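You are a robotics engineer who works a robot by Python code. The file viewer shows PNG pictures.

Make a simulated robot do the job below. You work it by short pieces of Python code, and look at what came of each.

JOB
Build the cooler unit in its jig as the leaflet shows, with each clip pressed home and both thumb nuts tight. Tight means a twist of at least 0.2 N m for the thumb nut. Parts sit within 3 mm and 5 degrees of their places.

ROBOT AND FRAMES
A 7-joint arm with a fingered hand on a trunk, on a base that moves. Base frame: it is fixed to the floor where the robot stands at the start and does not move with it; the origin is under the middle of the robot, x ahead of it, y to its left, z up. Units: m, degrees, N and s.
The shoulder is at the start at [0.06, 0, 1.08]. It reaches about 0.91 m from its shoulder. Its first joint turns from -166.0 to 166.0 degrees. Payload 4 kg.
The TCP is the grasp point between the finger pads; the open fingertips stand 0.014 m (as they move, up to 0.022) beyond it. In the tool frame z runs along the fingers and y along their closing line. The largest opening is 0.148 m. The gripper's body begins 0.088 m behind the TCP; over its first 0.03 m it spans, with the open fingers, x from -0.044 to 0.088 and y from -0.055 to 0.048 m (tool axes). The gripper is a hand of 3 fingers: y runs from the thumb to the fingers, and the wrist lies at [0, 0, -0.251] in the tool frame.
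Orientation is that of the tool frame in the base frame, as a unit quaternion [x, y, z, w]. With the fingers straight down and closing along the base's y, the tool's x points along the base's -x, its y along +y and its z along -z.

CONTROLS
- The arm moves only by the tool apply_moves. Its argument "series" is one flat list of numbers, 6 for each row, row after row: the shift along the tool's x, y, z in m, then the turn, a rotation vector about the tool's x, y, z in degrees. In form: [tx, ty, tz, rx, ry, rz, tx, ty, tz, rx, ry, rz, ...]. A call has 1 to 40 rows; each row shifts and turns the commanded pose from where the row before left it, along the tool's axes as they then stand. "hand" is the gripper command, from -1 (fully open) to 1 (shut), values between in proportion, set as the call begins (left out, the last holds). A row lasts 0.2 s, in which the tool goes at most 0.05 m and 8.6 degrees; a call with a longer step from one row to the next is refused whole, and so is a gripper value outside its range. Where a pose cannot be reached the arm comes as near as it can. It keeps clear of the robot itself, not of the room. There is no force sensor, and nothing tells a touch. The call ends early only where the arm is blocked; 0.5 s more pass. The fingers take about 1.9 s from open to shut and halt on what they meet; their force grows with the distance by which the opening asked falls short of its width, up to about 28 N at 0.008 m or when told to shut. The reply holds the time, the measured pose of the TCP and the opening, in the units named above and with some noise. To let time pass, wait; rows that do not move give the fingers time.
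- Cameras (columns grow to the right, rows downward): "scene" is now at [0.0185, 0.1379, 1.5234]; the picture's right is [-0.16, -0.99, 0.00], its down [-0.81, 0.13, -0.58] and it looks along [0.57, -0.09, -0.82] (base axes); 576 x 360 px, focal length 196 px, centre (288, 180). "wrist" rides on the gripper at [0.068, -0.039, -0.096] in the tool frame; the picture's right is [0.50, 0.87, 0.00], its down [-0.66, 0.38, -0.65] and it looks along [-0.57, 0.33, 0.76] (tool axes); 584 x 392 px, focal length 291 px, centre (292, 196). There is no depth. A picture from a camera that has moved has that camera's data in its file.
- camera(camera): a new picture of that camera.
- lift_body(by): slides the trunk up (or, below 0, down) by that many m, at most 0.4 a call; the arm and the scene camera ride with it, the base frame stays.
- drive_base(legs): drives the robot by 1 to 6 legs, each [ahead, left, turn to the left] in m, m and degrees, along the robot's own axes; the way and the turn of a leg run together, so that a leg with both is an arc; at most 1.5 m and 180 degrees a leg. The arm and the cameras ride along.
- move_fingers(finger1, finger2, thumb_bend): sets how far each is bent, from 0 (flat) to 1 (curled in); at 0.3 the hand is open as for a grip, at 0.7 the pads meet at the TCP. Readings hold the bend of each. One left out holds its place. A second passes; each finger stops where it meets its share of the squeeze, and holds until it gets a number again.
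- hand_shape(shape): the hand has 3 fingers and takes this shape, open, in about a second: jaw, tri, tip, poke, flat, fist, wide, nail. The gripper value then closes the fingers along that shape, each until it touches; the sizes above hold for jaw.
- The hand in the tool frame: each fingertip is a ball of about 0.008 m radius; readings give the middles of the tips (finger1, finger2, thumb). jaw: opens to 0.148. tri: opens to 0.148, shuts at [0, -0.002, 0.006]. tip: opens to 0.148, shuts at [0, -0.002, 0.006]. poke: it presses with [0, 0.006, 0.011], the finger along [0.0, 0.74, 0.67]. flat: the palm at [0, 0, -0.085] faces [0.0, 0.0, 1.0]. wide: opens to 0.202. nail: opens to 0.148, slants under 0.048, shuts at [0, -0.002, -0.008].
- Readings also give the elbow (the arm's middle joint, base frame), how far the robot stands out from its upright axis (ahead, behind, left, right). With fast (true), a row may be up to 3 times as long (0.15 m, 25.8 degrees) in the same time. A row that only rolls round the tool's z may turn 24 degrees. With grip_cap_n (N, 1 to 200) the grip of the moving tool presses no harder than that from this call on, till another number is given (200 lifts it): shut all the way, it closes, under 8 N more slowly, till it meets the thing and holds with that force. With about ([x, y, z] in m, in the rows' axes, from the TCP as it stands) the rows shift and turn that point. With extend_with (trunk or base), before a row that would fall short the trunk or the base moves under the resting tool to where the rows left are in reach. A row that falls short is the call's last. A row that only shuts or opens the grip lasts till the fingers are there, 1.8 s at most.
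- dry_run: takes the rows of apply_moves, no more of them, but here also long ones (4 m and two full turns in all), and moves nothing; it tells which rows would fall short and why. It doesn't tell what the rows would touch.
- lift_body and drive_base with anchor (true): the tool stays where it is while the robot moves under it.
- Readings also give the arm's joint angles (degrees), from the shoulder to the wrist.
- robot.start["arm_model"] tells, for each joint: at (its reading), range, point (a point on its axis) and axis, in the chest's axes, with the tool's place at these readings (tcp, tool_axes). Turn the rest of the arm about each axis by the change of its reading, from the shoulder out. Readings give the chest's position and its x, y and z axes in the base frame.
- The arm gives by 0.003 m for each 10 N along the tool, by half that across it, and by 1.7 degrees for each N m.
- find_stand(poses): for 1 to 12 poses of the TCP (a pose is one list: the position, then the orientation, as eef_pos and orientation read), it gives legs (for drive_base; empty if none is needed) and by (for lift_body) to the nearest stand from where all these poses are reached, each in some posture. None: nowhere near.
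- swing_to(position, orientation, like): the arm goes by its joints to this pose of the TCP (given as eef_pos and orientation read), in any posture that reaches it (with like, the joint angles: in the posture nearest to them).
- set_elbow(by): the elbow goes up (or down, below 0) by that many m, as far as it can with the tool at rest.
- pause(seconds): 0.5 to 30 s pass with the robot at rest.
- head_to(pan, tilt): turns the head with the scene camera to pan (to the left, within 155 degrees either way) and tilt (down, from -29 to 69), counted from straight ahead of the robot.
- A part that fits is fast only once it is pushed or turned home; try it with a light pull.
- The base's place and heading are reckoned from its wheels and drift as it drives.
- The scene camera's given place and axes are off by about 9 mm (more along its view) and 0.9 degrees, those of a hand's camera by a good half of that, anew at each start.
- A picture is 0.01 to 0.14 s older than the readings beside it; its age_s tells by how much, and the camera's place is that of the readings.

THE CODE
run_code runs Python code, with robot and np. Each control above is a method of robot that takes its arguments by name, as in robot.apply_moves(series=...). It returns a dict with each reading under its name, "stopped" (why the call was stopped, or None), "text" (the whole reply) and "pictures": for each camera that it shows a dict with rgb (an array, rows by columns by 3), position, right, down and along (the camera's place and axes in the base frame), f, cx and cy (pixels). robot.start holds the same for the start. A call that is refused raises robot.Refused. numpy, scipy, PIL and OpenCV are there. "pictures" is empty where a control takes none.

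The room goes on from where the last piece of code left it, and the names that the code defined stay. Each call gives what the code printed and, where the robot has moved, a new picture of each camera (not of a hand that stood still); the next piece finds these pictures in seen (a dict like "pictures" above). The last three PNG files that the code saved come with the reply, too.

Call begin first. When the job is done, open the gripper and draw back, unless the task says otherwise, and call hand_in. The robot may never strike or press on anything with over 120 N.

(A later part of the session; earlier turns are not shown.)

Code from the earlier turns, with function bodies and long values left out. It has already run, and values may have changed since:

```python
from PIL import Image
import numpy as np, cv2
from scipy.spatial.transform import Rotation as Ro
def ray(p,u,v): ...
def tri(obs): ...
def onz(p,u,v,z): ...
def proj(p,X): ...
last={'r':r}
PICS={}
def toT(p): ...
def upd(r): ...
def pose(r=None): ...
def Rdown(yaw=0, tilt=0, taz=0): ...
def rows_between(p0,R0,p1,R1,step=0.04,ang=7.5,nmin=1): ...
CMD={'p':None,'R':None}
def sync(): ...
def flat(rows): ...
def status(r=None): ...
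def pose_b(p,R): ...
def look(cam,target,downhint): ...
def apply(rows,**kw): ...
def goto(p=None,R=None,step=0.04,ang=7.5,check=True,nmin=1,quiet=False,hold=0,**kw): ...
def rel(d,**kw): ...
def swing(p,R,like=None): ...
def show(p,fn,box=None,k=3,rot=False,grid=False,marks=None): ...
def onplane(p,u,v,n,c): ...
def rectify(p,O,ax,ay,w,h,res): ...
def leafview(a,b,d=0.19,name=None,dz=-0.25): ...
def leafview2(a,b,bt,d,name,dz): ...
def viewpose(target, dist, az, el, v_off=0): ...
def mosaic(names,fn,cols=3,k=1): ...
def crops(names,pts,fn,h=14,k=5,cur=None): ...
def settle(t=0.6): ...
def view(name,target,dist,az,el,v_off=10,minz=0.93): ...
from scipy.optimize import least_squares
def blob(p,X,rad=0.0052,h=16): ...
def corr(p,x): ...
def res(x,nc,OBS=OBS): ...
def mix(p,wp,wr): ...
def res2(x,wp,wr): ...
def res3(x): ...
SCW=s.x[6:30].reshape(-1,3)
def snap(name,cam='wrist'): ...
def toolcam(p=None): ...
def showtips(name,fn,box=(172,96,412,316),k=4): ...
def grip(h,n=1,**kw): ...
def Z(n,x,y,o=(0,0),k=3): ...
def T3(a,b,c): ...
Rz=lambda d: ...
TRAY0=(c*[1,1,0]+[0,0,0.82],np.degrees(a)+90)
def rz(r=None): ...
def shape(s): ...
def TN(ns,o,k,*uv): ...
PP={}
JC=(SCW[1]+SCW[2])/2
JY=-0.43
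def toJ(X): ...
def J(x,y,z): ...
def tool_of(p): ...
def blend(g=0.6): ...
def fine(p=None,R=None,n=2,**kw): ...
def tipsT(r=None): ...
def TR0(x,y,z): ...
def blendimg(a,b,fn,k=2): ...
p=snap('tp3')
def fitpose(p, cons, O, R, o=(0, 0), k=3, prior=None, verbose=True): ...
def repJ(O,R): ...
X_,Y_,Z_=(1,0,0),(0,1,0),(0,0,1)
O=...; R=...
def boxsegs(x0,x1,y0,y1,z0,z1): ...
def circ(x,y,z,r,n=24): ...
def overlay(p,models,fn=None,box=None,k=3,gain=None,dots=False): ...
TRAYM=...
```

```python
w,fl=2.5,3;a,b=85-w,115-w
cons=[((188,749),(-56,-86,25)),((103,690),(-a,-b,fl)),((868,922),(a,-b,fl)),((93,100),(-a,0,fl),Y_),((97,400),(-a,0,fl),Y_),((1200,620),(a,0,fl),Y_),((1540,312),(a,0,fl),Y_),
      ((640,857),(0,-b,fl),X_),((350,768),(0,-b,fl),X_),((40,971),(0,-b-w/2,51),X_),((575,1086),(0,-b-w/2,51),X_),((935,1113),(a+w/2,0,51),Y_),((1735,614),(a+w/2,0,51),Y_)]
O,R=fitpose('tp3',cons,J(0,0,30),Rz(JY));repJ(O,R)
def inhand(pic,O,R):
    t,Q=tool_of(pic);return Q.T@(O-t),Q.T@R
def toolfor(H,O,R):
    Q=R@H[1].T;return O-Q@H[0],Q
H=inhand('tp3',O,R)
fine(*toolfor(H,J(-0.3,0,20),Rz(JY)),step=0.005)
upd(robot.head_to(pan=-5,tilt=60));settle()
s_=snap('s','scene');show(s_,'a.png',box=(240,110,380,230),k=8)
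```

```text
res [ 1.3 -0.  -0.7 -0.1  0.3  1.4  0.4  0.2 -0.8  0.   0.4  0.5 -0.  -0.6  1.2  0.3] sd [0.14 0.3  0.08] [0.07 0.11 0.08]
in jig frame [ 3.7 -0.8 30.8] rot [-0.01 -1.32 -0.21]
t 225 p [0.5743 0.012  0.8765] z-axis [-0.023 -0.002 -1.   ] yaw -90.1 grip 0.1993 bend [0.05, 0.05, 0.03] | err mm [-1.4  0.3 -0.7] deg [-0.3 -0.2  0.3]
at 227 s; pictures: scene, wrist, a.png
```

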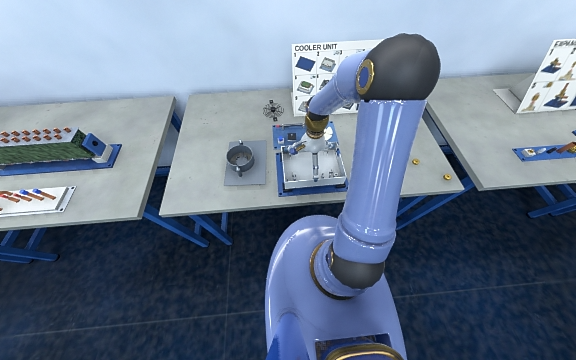

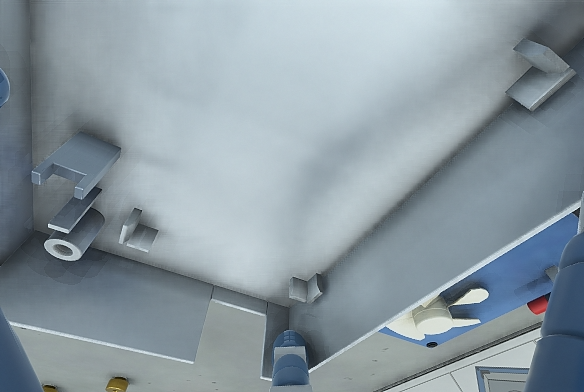

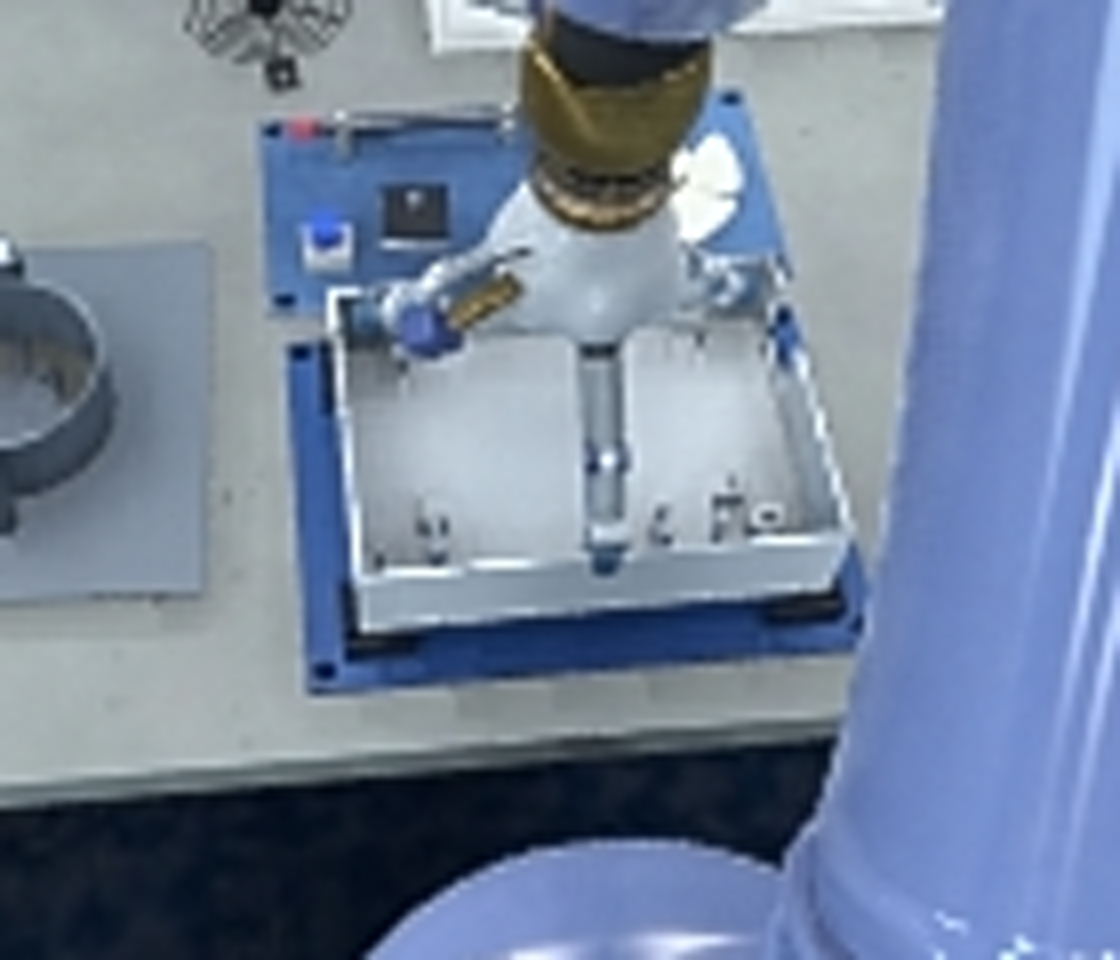

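```python
def shift(a,b,box,m=14):
    A=cv2.cvtColor(PICS[a]['rgb'],cv2.COLOR_RGB2GRAY).astype(np.float32);B=cv2.cvtColor(PICS[b]['rgb'],cv2.COLOR_RGB2GRAY).astype(np.float32)
    x0,y0,x1,y1=box;B=cv2.copyMakeBorder(B,m,m,m,m,cv2.BORDER_REPLICATE)
    c=cv2.matchTemplate(B[y0:y1+2*m,x0:x1+2*m],A[y0:y1,x0:x1],cv2.TM_CCOEFF_NORMED)
    j,i=np.unravel_index(c.argmax(),c.shape);d=np.array([i-m,j-m],float)
    if 0<i<2*m and 0<j<2*m:
        d[0]+=(c[j,i-1]-c[j,i+1])/(2*(c[j,i-1]-2*c[j,i]+c[j,i+1]));d[1]+=(c[j-1,i]-c[j+1,i])/(2*(c[j-1,i]-2*c[j,i]+c[j+1,i]))
    return d.round(1).tolist()+[round(float(c.max()),2)]
snap('ref')
for z in (15,11,7,3,0):
    goto(*toolfor(H,J(-0.3,0,z),Rz(JY)),step=0.003,quiet=True);settle(0.5);snap('now');status()
    sh=[shift('ref','now',b) for b in [(30,130,125,265),(500,35,575,112),(285,268,328,306)]];print(z,sh)
    if max(np.hypot(*s_[:2]) for s_ in sh)>7: break
```

```text
t 228 p [0.5757 0.0113 0.8714] z-axis [-0.023 -0.002 -1.   ] yaw -90.1 grip 0.1993 bend [0.05, 0.05, 0.03] | err mm [-0.1 -0.4 -0.8] deg [-0.3 -0.2  0.3]
15 [[0.0, -0.0, 1.0], [0.0, 0.0, 1.0], [0.0, -0.0, 1.0]]
t 230 p [0.5752 0.0137 0.8674] z-axis [-0.023 -0.002 -1.   ] yaw -90.2 grip 0.1993 bend [0.05, 0.05, 0.03] | err mm [-0.6  2.1 -0.8] deg [-0.3 -0.2  0.2]
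11 [[0.0, 0.0, 1.0], [-0.0, 0.1, 0.99], [-0.0, 0.0, 0.99]]
t 231 p [0.5768 0.013  0.8641] z-axis [-0.023 -0.002 -1.   ] yaw -90.2 grip 0.1993 bend [0.05, 0.05, 0.03] | err mm [ 1.1  1.4 -0.1] deg [-0.3 -0.2  0.2]
7 [[0.0, 0.0, 1.0], [0.0, 0.1, 0.99], [-0.0, 0.1, 0.99]]
t 232 p [0.575  0.0128 0.8603] z-axis [-0.023 -0.002 -1.   ] yaw -90.2 grip 0.1993 bend [0.05, 0.05, 0.03] | err mm [-0.8  1.2  0.1] deg [-0.3 -0.2  0.2]
3 [[0.1, 0.0, 1.0], [0.1, 0.3, 0.98], [-0.1, 0.1, 0.99]]
t 234 p [0.5766 0.0114 0.8563] z-axis [-0.024  0.002 -1.   ] yaw -90.2 grip 0.1993 bend [0.05, 0.05, 0.03] | err mm [ 0.8 -0.2 -0.9] deg [-0.  -0.2  0.2]
0 [[0.1, -0.0, 0.99], [0.1, 0.7, 0.98], [-0.1, 0.2, 0.98]]
at 234 s; pictures: scene, wrist
```

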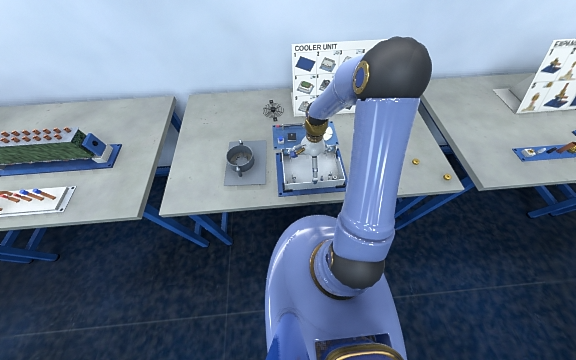

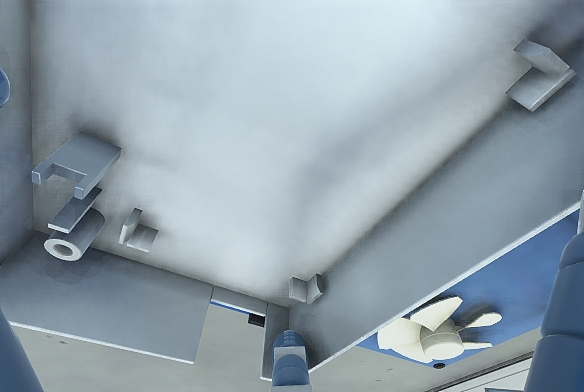

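```python
goto(*toolfor(H,J(-0.3,0,-1.5),Rz(JY)),step=0.003,quiet=True);settle(0.5);snap('now');status()
print([shift('ref','now',b) for b in [(30,130,125,265),(500,35,575,112),(285,268,328,306)]])
grip(-0.85);grip(-0.72);grip(-0.62);settle(0.5);print(rz())
rel([0,0,0.012],step=0.006);grip(-0.5);rel([0,0,0.07],step=0.02);grip(-1)
view('j0',J(0,0,20),0.27,-90,80,v_off=0,minz=0.9)
view('j1',J(0,0,20),0.27,-180,65,v_off=0,minz=0.9)
overlay('j0',[(TRAYM,JC,Rz(JY))],'a.png',dots=True,box=(120,20,470,380));overlay('j1',[(TRAYM,JC,Rz(JY))],'b.png',dots=True,box=(100,40,500,340),k=4)
```

```text
t 235 p [0.5766 0.0114 0.8563] z-axis [-0.024  0.002 -1.   ] yaw -90.2 grip 0.1993 bend [0.05, 0.05, 0.03] | err mm [ 0.8 -0.2  0.6] deg [-0.  -0.2  0.2]
[[0.0, -0.0, 1.0], [0.1, 0.7, 0.98], [-0.1, 0.2, 0.97]]
r [90.5 89.4 89.5] z [0.6 1.5 1.5]
t 240 p [0.5755 0.0124 0.8686] z-axis [-0.028  0.001 -1.   ] yaw -90.1 grip 0.1636 bend [0.24, 0.24, 0.2] | err mm [-0.3  0.8  0.9] deg [-0.1  0.1  0.3]
t 242 p [0.5756 0.0134 0.9396] z-axis [-0.027  0.002 -1.   ] yaw -90.1 grip 0.1483 bend [0.29, 0.28, 0.28] | err mm [-0.2  1.7  1.9] deg [ 0.  -0.   0.3]
at 249 s; pictures: scene, wrist, a.png, b.png
```

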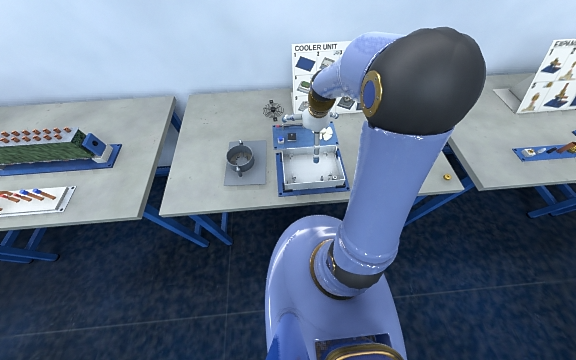

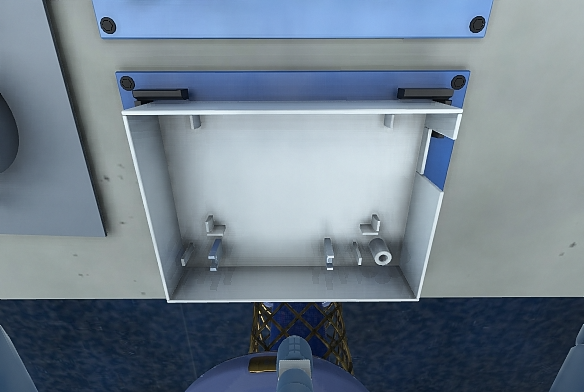

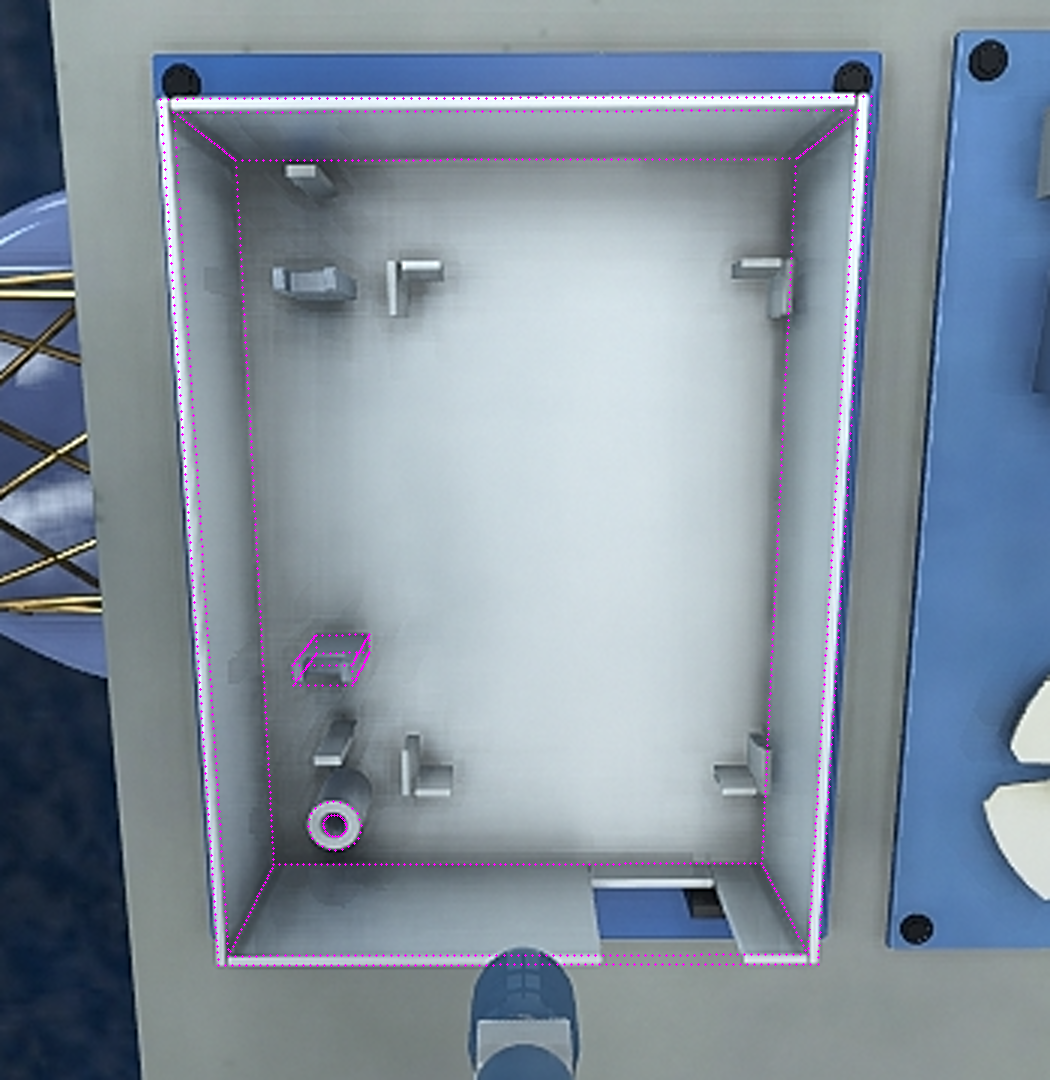

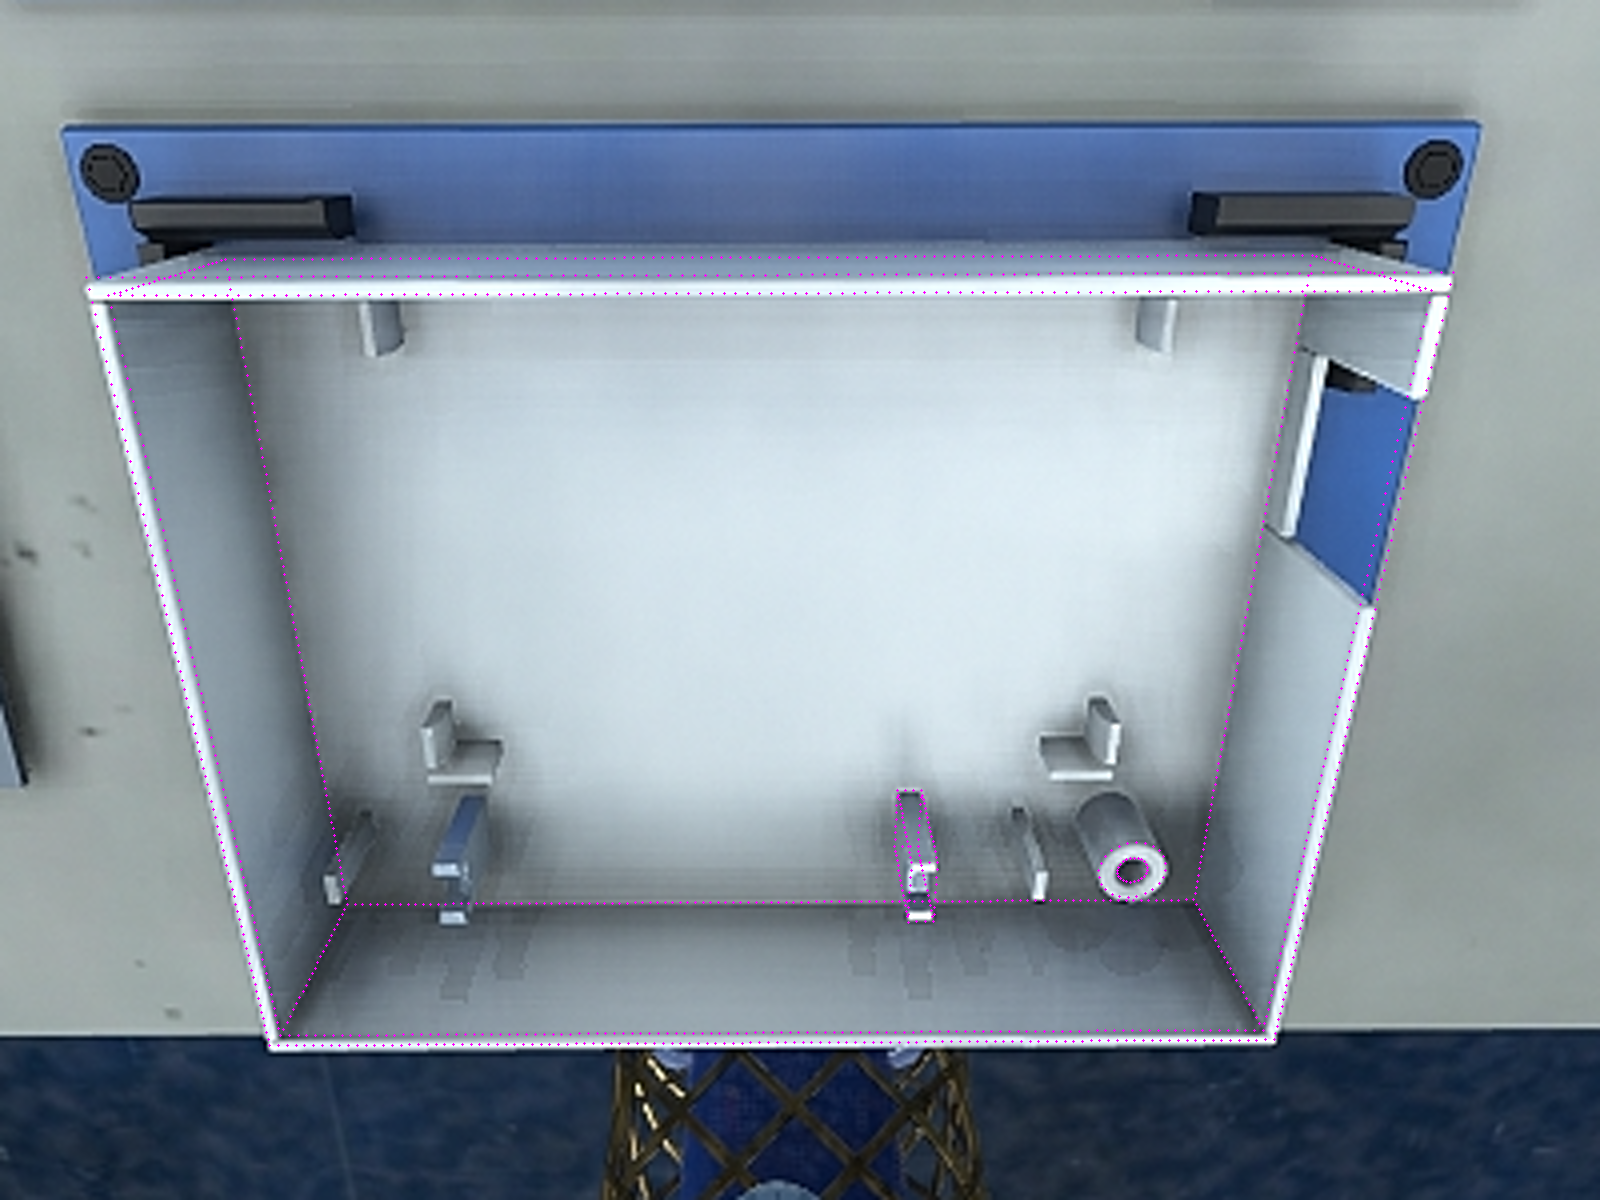

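```python
shape('jaw')
def hr(r): return 1-(r-8)/37
U1=np.array([0.866,0.5,0]);U2=np.array([-0.866,0.5,0]);U3=np.array([0,-1.,0])
ROD=(PP['rodL']+PP['rodR'])/2;print(ROD,np.linalg.norm(PP['rodL']-PP['rodR']))
ROD[2]=0.8415
Rp=Rdown(-210+JY,20,JY);gp=U2*0.0042+np.array([0,0,0.007])
print(Rp@U2,Rp[:,2])
goto(ROD-Rp@gp+[-0.02,0,0.10],Rp,hand=hr(26))
fine(ROD-Rp@gp+[0,0,0.035],Rp,n=1);print(rz())
def rodm(r=4.6): return [((-r,-66,0),(-r,66,0)),((r,-66,0),(r,66,0))]+[((-5,s*80,0),(5,s*80,0)) for s in(-1,1)]+[((a,s*80,0),(a,s*66,0)) for s in(-1,1) for a in(-5,5)]
snap('r0');overlay('r0',[(rodm(),ROD,Rz(JY)@Ro.from_euler('y',20,degrees=True).as_matrix())],'a.png',dots=True)
```

```text
[0.8077 0.0595 0.8417] 0.1606832132667963
[-0.9396  0.007  -0.342 ] [ 0.342  -0.0026 -0.9397]
t 252 p [0.7897 0.0603 0.9487] z-axis [ 0.336 -0.    -0.942] yaw 151.1 grip 0.0787 bend [0.52, 0.52, 0.44] | err mm [ 0.4  0.8 -0.8] deg [0.1 0.4 0.1]
t 254 p [0.8101 0.0589 0.8845] z-axis [ 0.342 -0.003 -0.94 ] yaw 151.0 grip 0.0367 bend [0.6, 0.6, 0.6] | err mm [ 0.8 -0.6 -0. ] deg [-0.  0. -0.]
r [26.2 25.5 26.2] z [7.  7.  5.7]
at 255 s; pictures: scene, wrist, a.png
```

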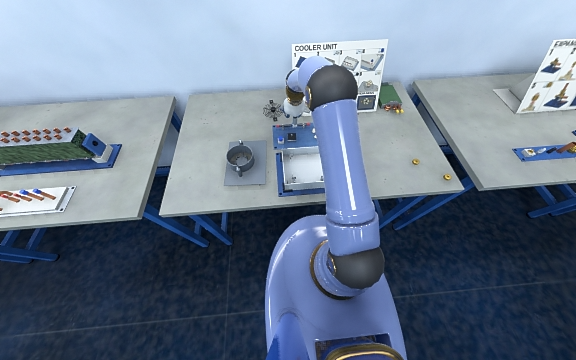

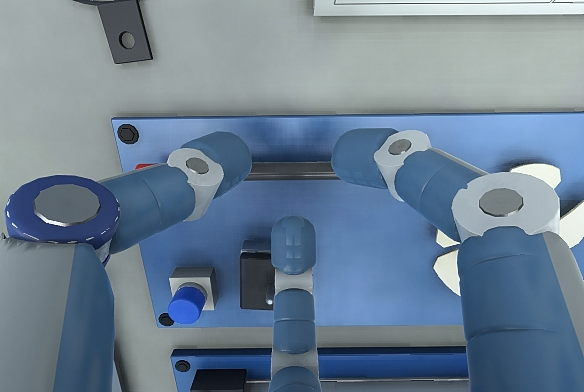

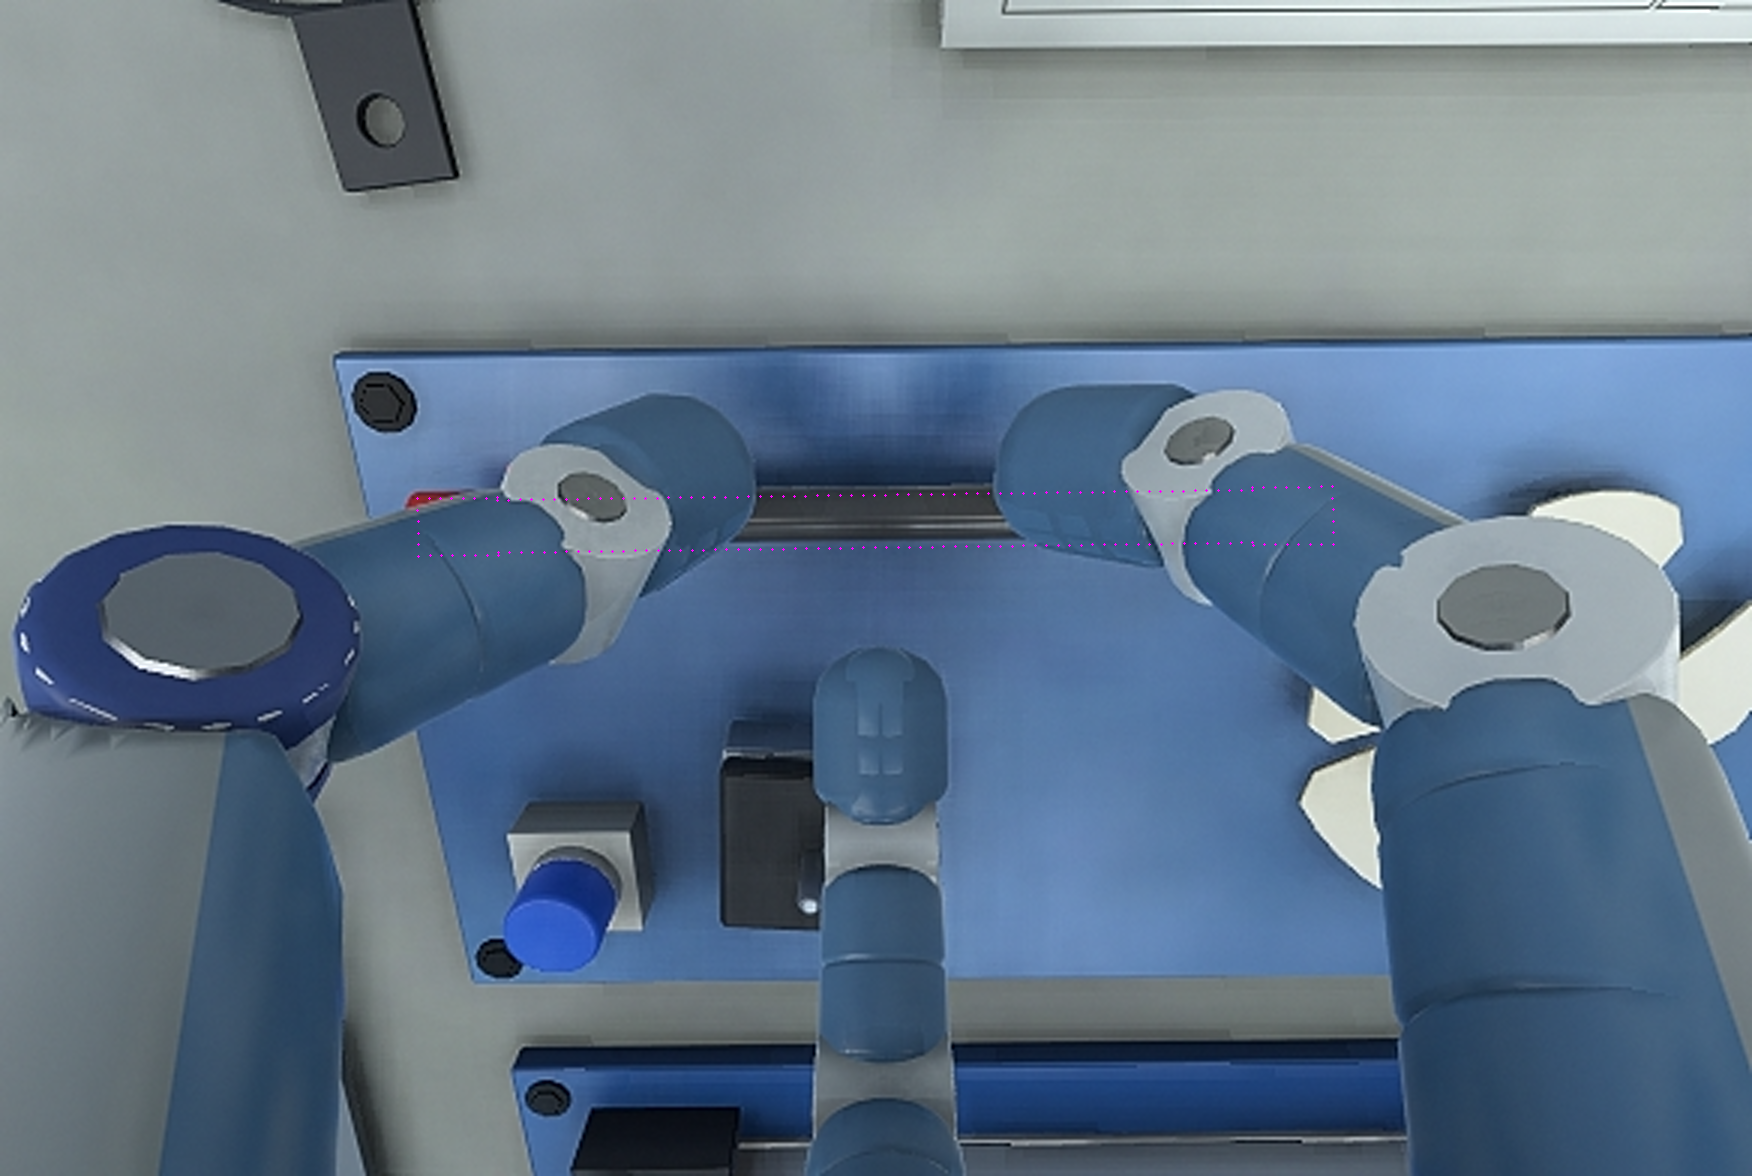

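```python
PC=SCW[4:8].mean(0);PC[2]=0.8243
LM=[J(sx*97.8,sy*133.9,0.3) for sx in(-1,1) for sy in(-1,1)]+[PC+Rz(JY)@np.array([sx*0.066,sy*0.141,0]) for sx in(-1,1) for sy in(-1,1)]
def reloc(name,verbose=True,sp=0.0007):
    p=PICS[name];ob=[]
    for X in LM:
        if (X-p['position'])@p['along']<0.05: continue
        h=int(max(16,0.0052*p['f']/((X-p['position'])@p['along'])+10))
        b=blob(p,X,h=h)
        if b: ob.append((X,np.array(b[:2])))
    if not ob:
        if verbose: print(name,'no landmarks')
        return p
    def f(x):
        q=corr(p,x);return np.r_[np.concatenate([proj(q,X)-uv for X,uv in ob])/0.3,x[:3]/sp,x[3:]/np.radians(0.05)]
    s=least_squares(f,np.zeros(6),x_scale=0.001);q=corr(p,s.x)
    if verbose: print(name,len(ob),'landmarks, shift mm',((q['position']-p['position'])*1000).round(1),'res',(s.fun[:-6]*0.3).round(1))
    PICS[name]=q;return q
for n in ['r0','p0','p1','p2','j0','j1','l0','l1','l2','t2','t3','d2','d4','d6','d10','d13']: reloc(n)
for k_,v in {'thermoTop':((939,577),(676,497),(531,777)),'shaftTop':((580,661),(652,783),(853,779)),'rodL':((962,762),(1281,525),(493,251)),'rodR':((178,765),(843,1000),(1515,421))}.items():
    PP[k_],e=TN(['p0','p1','p2'],(100,60),4,*v);print(k_,PP[k_],e)
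print(onz(*Z('r0',875,513),0.8415),onz(*Z('r0',875,486),0.8415),onz(*Z('r0',875,541),0.8415))
print(tool_of('r0')[0]-CMD['p'])
RM=[(rodm(),ROD,Rz(JY))]
a=overlay('d2',RM,box=(120,0,330,40),k=8,dots=True);b=overlay('p2',RM,box=(210,100,490,190),k=6,dots=True)
Image.fromarray(np.vstack([a,b])).save('a.png')
```

```text
r0 2 landmarks, shift mm [-0.9 -0.1  0.7] res [ 0.2  0.1 -0.1  0.1]
p0 3 landmarks, shift mm [-0.5  0.3 -0.3] res [ 0.1  0.1 -0.1 -0.3  0.   0.1]
p1 4 landmarks, shift mm [ 0.3  0.1 -0.5] res [ 0.   0.1 -0.1  0.2  0.1 -0.1 -0.1 -0.1]
p2 5 landmarks, shift mm [ 0.1 -0.5  0.7] res [ 0.1 -0.1  0.   0.2 -0.  -0.2 -0.1  0.2  0.  -0.1]
j0 3 landmarks, shift mm [-0.3  0.2  0.2] res [-0.   0.  -0.  -0.1 -0.   0. ]
j1 3 landmarks, shift mm [-0.4  0.6  0.2] res [-0.   0.   0.   0.  -0.1  0. ]
l0 2 landmarks, shift mm [ 0.3  0.1 -0. ] res [ 0.2 -0.1 -0.2  0. ]
l1 4 landmarks, shift mm [ 0.2 -0.7 -0.4] res [ 0.2 -0.  -0.1  0.  -0.1 -0.1 -0.   0.1]
l2 3 landmarks, shift mm [-0.2 -1.   0.2] res [-0.1  0.1 -0.  -0.  -0.1 -0.1]
t2 2 landmarks, shift mm [-0.3 -0.4 -0.2] res [-0.   0.   0.1  0. ]
t3 5 landmarks, shift mm [ 0.  -0.   0.6] res [ 0.1 -0.1  0.   0.   0.   0.   0.1  0.  -0.2  0.1]
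d2 4 landmarks, shift mm [ 0.   0.3 -0.6] res [-0.1  0.   0.1  0.  -0.1 -0.   0.  -0.1]
d4 6 landmarks, shift mm [ 0.3 -0.2  0.4] res [-0.  -0.   0.1  0.  -0.1  0.   0.1  0.   0.  -0.  -0.  -0. ]
d6 6 landmarks, shift mm [0.7 0.2 0.3] res [ 0.1  0.1 -0.1 -0.1  0.1  0.1 -0.  -0.   0.   0.   0.1 -0.1]
d10 4 landmarks, shift mm [-0.  -0.4 -0.3] res [-0.1  0.1  0.   0.  -0.1 -0.1  0.  -0. ]
d13 4 landmarks, shift mm [0.6 0.4 0.2] res [ 0.   0.   0.   0.  -0.   0.1 -0.  -0. ]
thermoTop [0.7254 0.1252 0.8509] [0.0001, 0.0002, 0.0001]
shaftTop [0.737  0.0731 0.8573] [0.0003, 0.0002, 0.0003]
rodL [0.8083 0.14   0.8416] [0.0001, 0.0003, 0.0003]
rodR [ 0.8075 -0.0215  0.8406] [0.0001, 0.0003, 0.0002]
[0.8082 0.0593 0.8415] [0.813  0.0592 0.8415] [0.803  0.0594 0.8415]
[-0.     -0.0004  0.0005]
at 255 s; pictures: a.png
```

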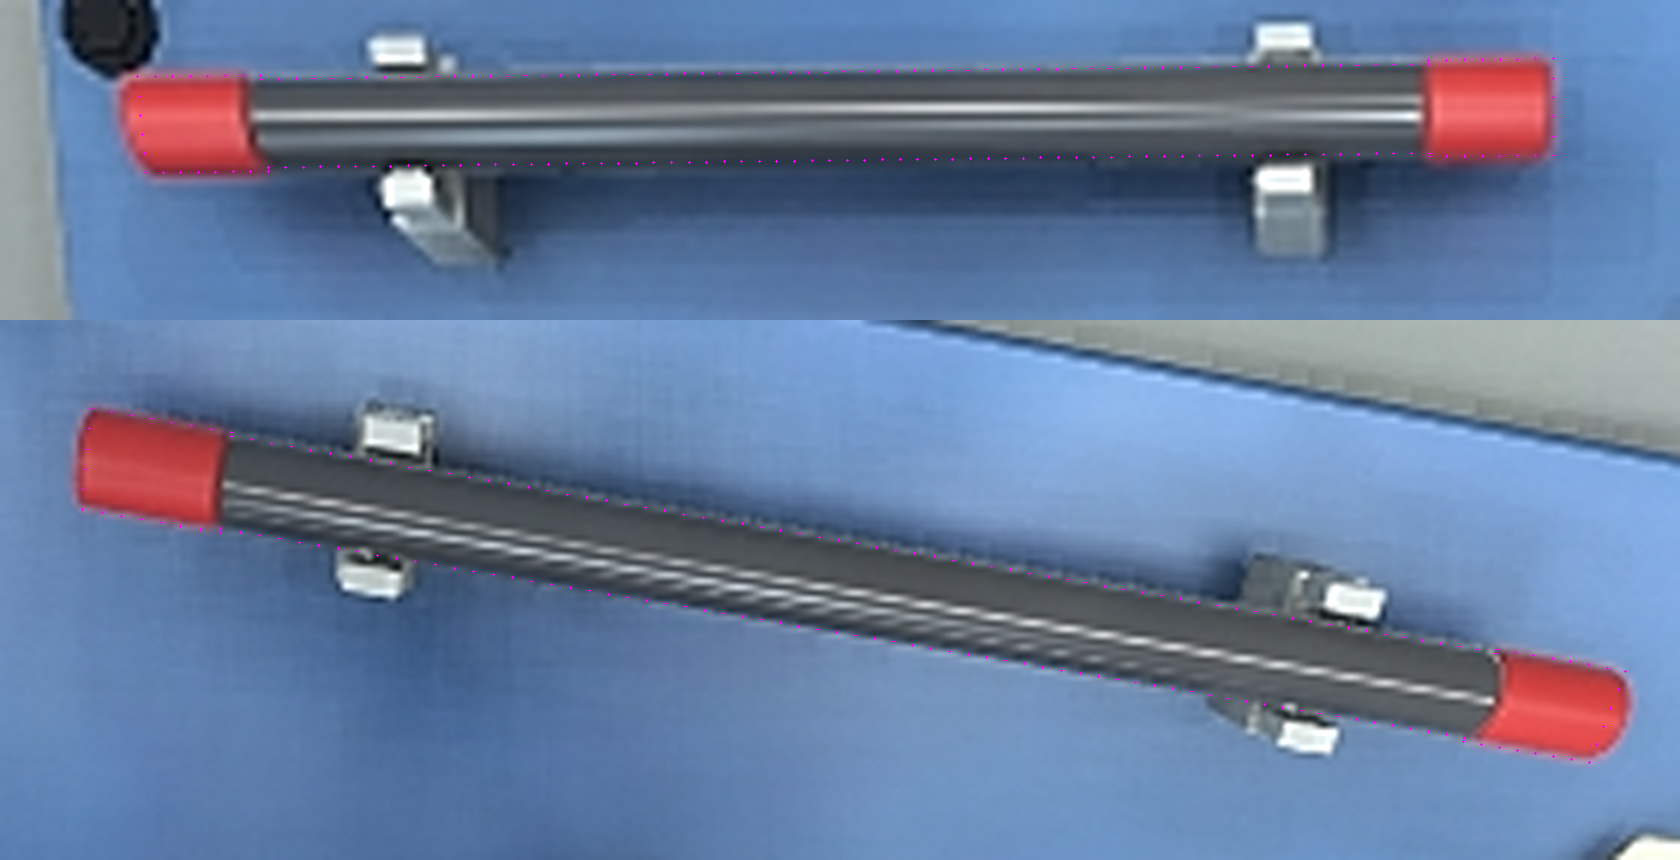

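```python
ROD=np.array([0.8078,0.0597,0.8411]);gp=U2*0.0043+np.array([0,0,0.0065])
def vblend(name='tmp',g=1.0):
    snap(name);q=reloc(name);t,Q=tool_of(q);e=t-CMD['p'];print('tool - cmd mm',(e*1000).round(1),'deg',np.degrees(Ro.from_matrix(Q@CMD['R'].T).as_rotvec()).round(2));return e
goto(ROD-Rp@gp+[0.0005,0,0.012],Rp,step=0.008,quiet=True);settle();vblend()
goto(ROD-Rp@gp,Rp,step=0.004,quiet=True);settle();vblend('r1')
grip(1,grip_cap_n=12);settle(1.0);print(rz(),last['r']['fingertips'],last['r']['grip_width']);vblend('r2')
rel([0,0,0.02],step=0.005);settle();print(rz());vblend('r3')
mosaic(['r1','r2','r3'],'a.png',cols=2,k=1.5)
```

```text
tmp 1 landmarks, shift mm [-0.  -0.3 -0.2] res [ 0. -0.]
tool - cmd mm [0.2 0.1 0.4] deg [ 0.08 -0.09  0.07]
r1 1 landmarks, shift mm [ 0.5 -0.1 -0.1] res [ 0. -0.]
tool - cmd mm [-0.  -0.8  1. ] deg [ 0.04 -0.05  0.06]
r [ 6.2 15.9 10.4] z [2.7 5.6 5.4] [[0.0061, 0.0011, 0.0027], [-0.0136, 0.0082, 0.0056], [0.0, -0.0104, 0.0054]] 0.009
r2 1 landmarks, shift mm [-0.5  0.1  0.2] res [-0.  0.]
tool - cmd mm [ 0.4 -0.3 -0.1] deg [ 0.05 -0.15 -0.02]
t 262 p [0.8088 0.0599 0.869 ] z-axis [ 0.342 -0.001 -0.94 ] yaw 151.2 grip 0.0090 bend [0.72, 0.66, 0.68] | err mm [-0.8  0.2  0.3] deg [ 0.1 -0.   0.1]
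r [ 7.3 15.4  8.4] z [3.  6.2 4.8]
r3 1 landmarks, shift mm [0.1 0.3 0.2] res [-0.  0.]
tool - cmd mm [-0.3  0.   0.1] deg [-0.02 -0.12  0.11]
at 262 s; pictures: scene, wrist, a.png
```

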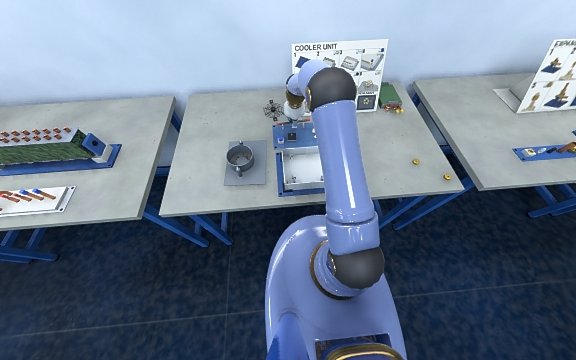

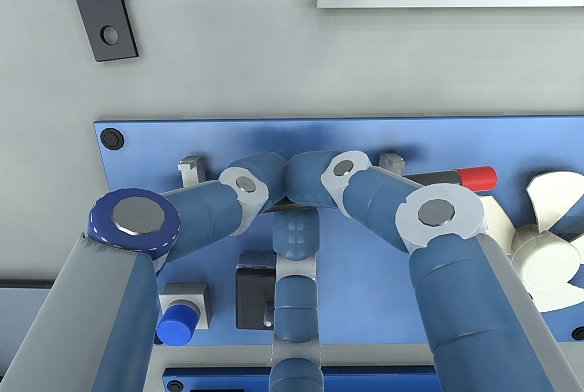

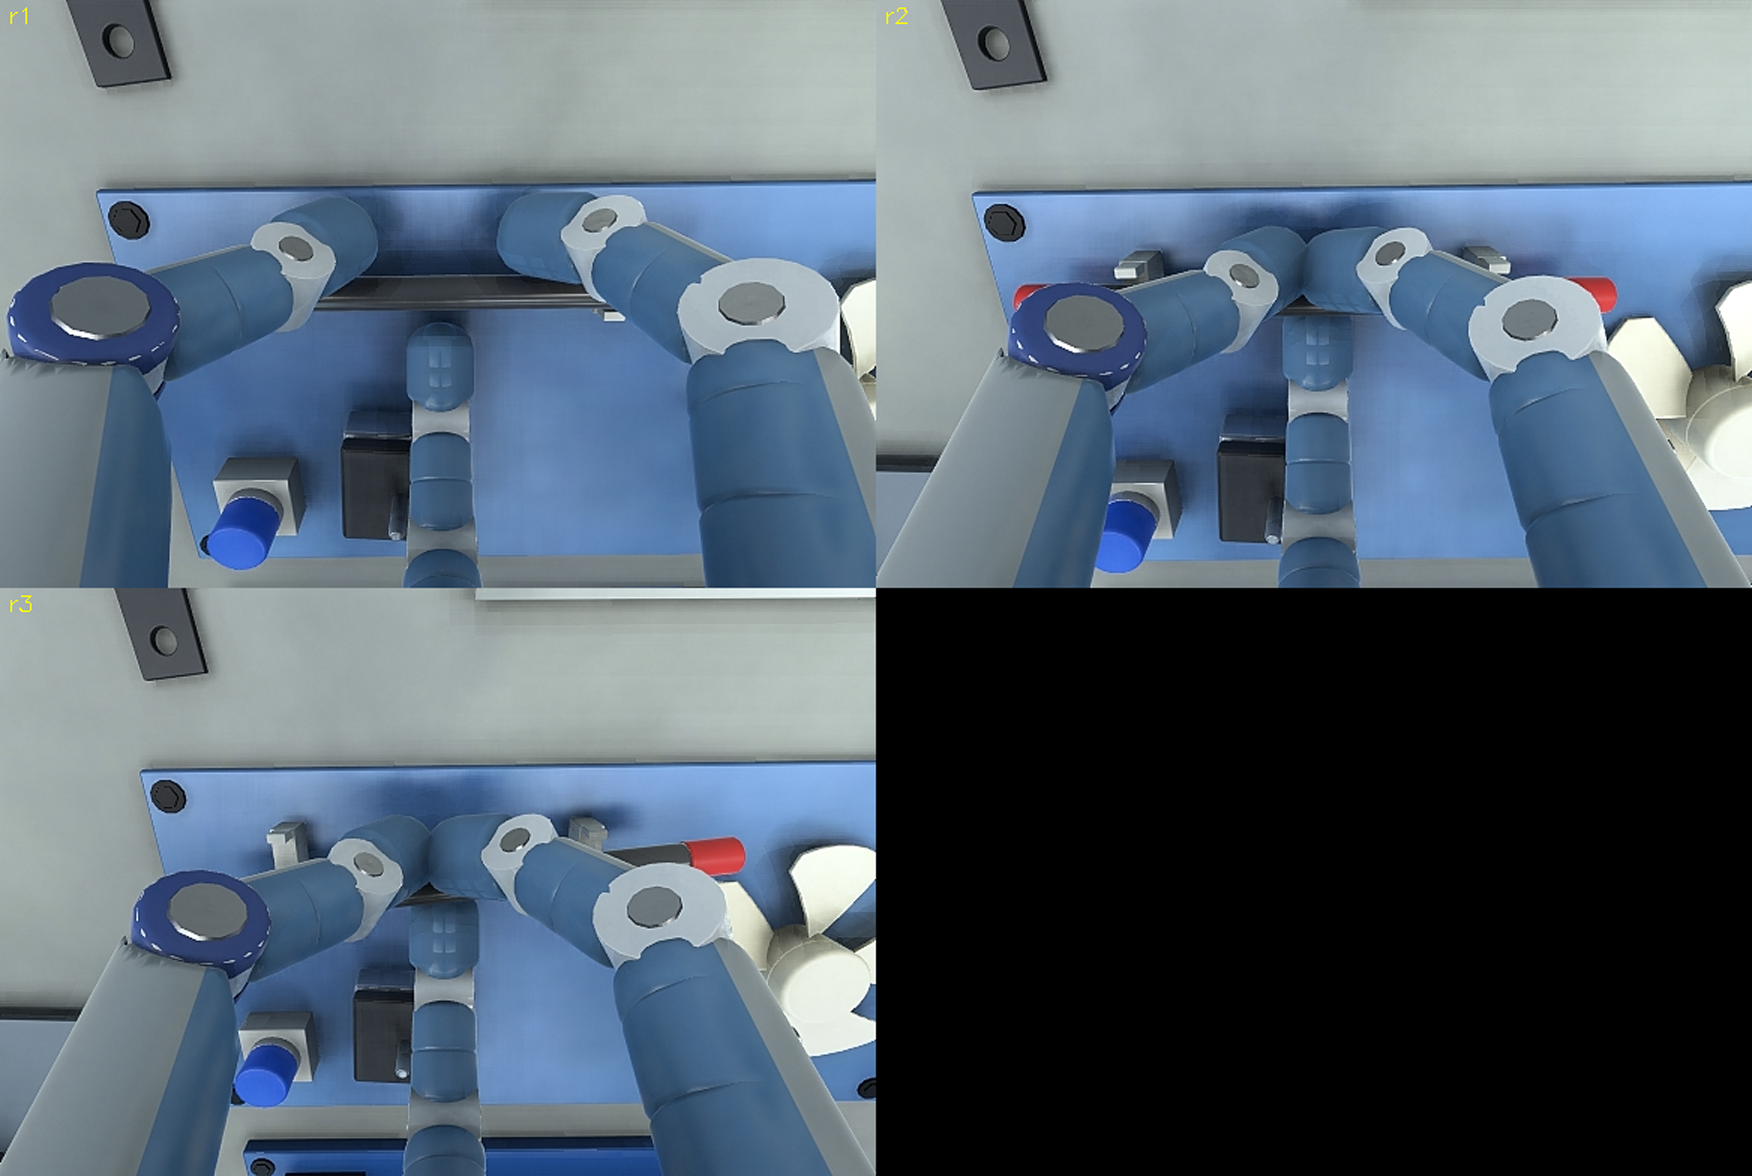

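```python
rel([0,0,0.06],step=0.01)
Rq=Rdown(-30+JY,20,180+JY)
goto([0.66,0.04,0.96],Rdown(-120),step=0.015,ang=5,quiet=True)
goto(J(-56,20,75)-Rq@gp,Rq,step=0.015,ang=5);settle()
print(rz(),last['r']['joint angles']);vblend('r4')
show('r4','a.png',k=3,grid=20)
show('r4','b.png',box=(260,150,520,240),k=6,grid=10)
```

```text
t 264 p [0.8091 0.0591 0.9303] z-axis [ 0.343 -0.006 -0.939] yaw 151.0 grip 0.0092 bend [0.72, 0.66, 0.68] | err mm [-0.5 -0.6  1.6] deg [-0.2 -0.  -0.1]
t 272 p [0.4958 0.033  0.9127] z-axis [-0.344  0.002 -0.939] yaw -28.8 grip 0.0096 bend [0.72, 0.66, 0.68] | err mm [-1.2  1.   2.1] deg [-0.   0.1  0.1]
r [ 6.2 15.4  8.4] z [2.6 6.2 4.8] [33.7, 33.8, 47.7, 114.0, -21.9, 64.8, -33.0]
r4 no landmarks
tool - cmd mm [-0.1 -0.1  1.7] deg [-0.21  0.4   0.02]
at 273 s; pictures: scene, wrist, a.png, b.png
```

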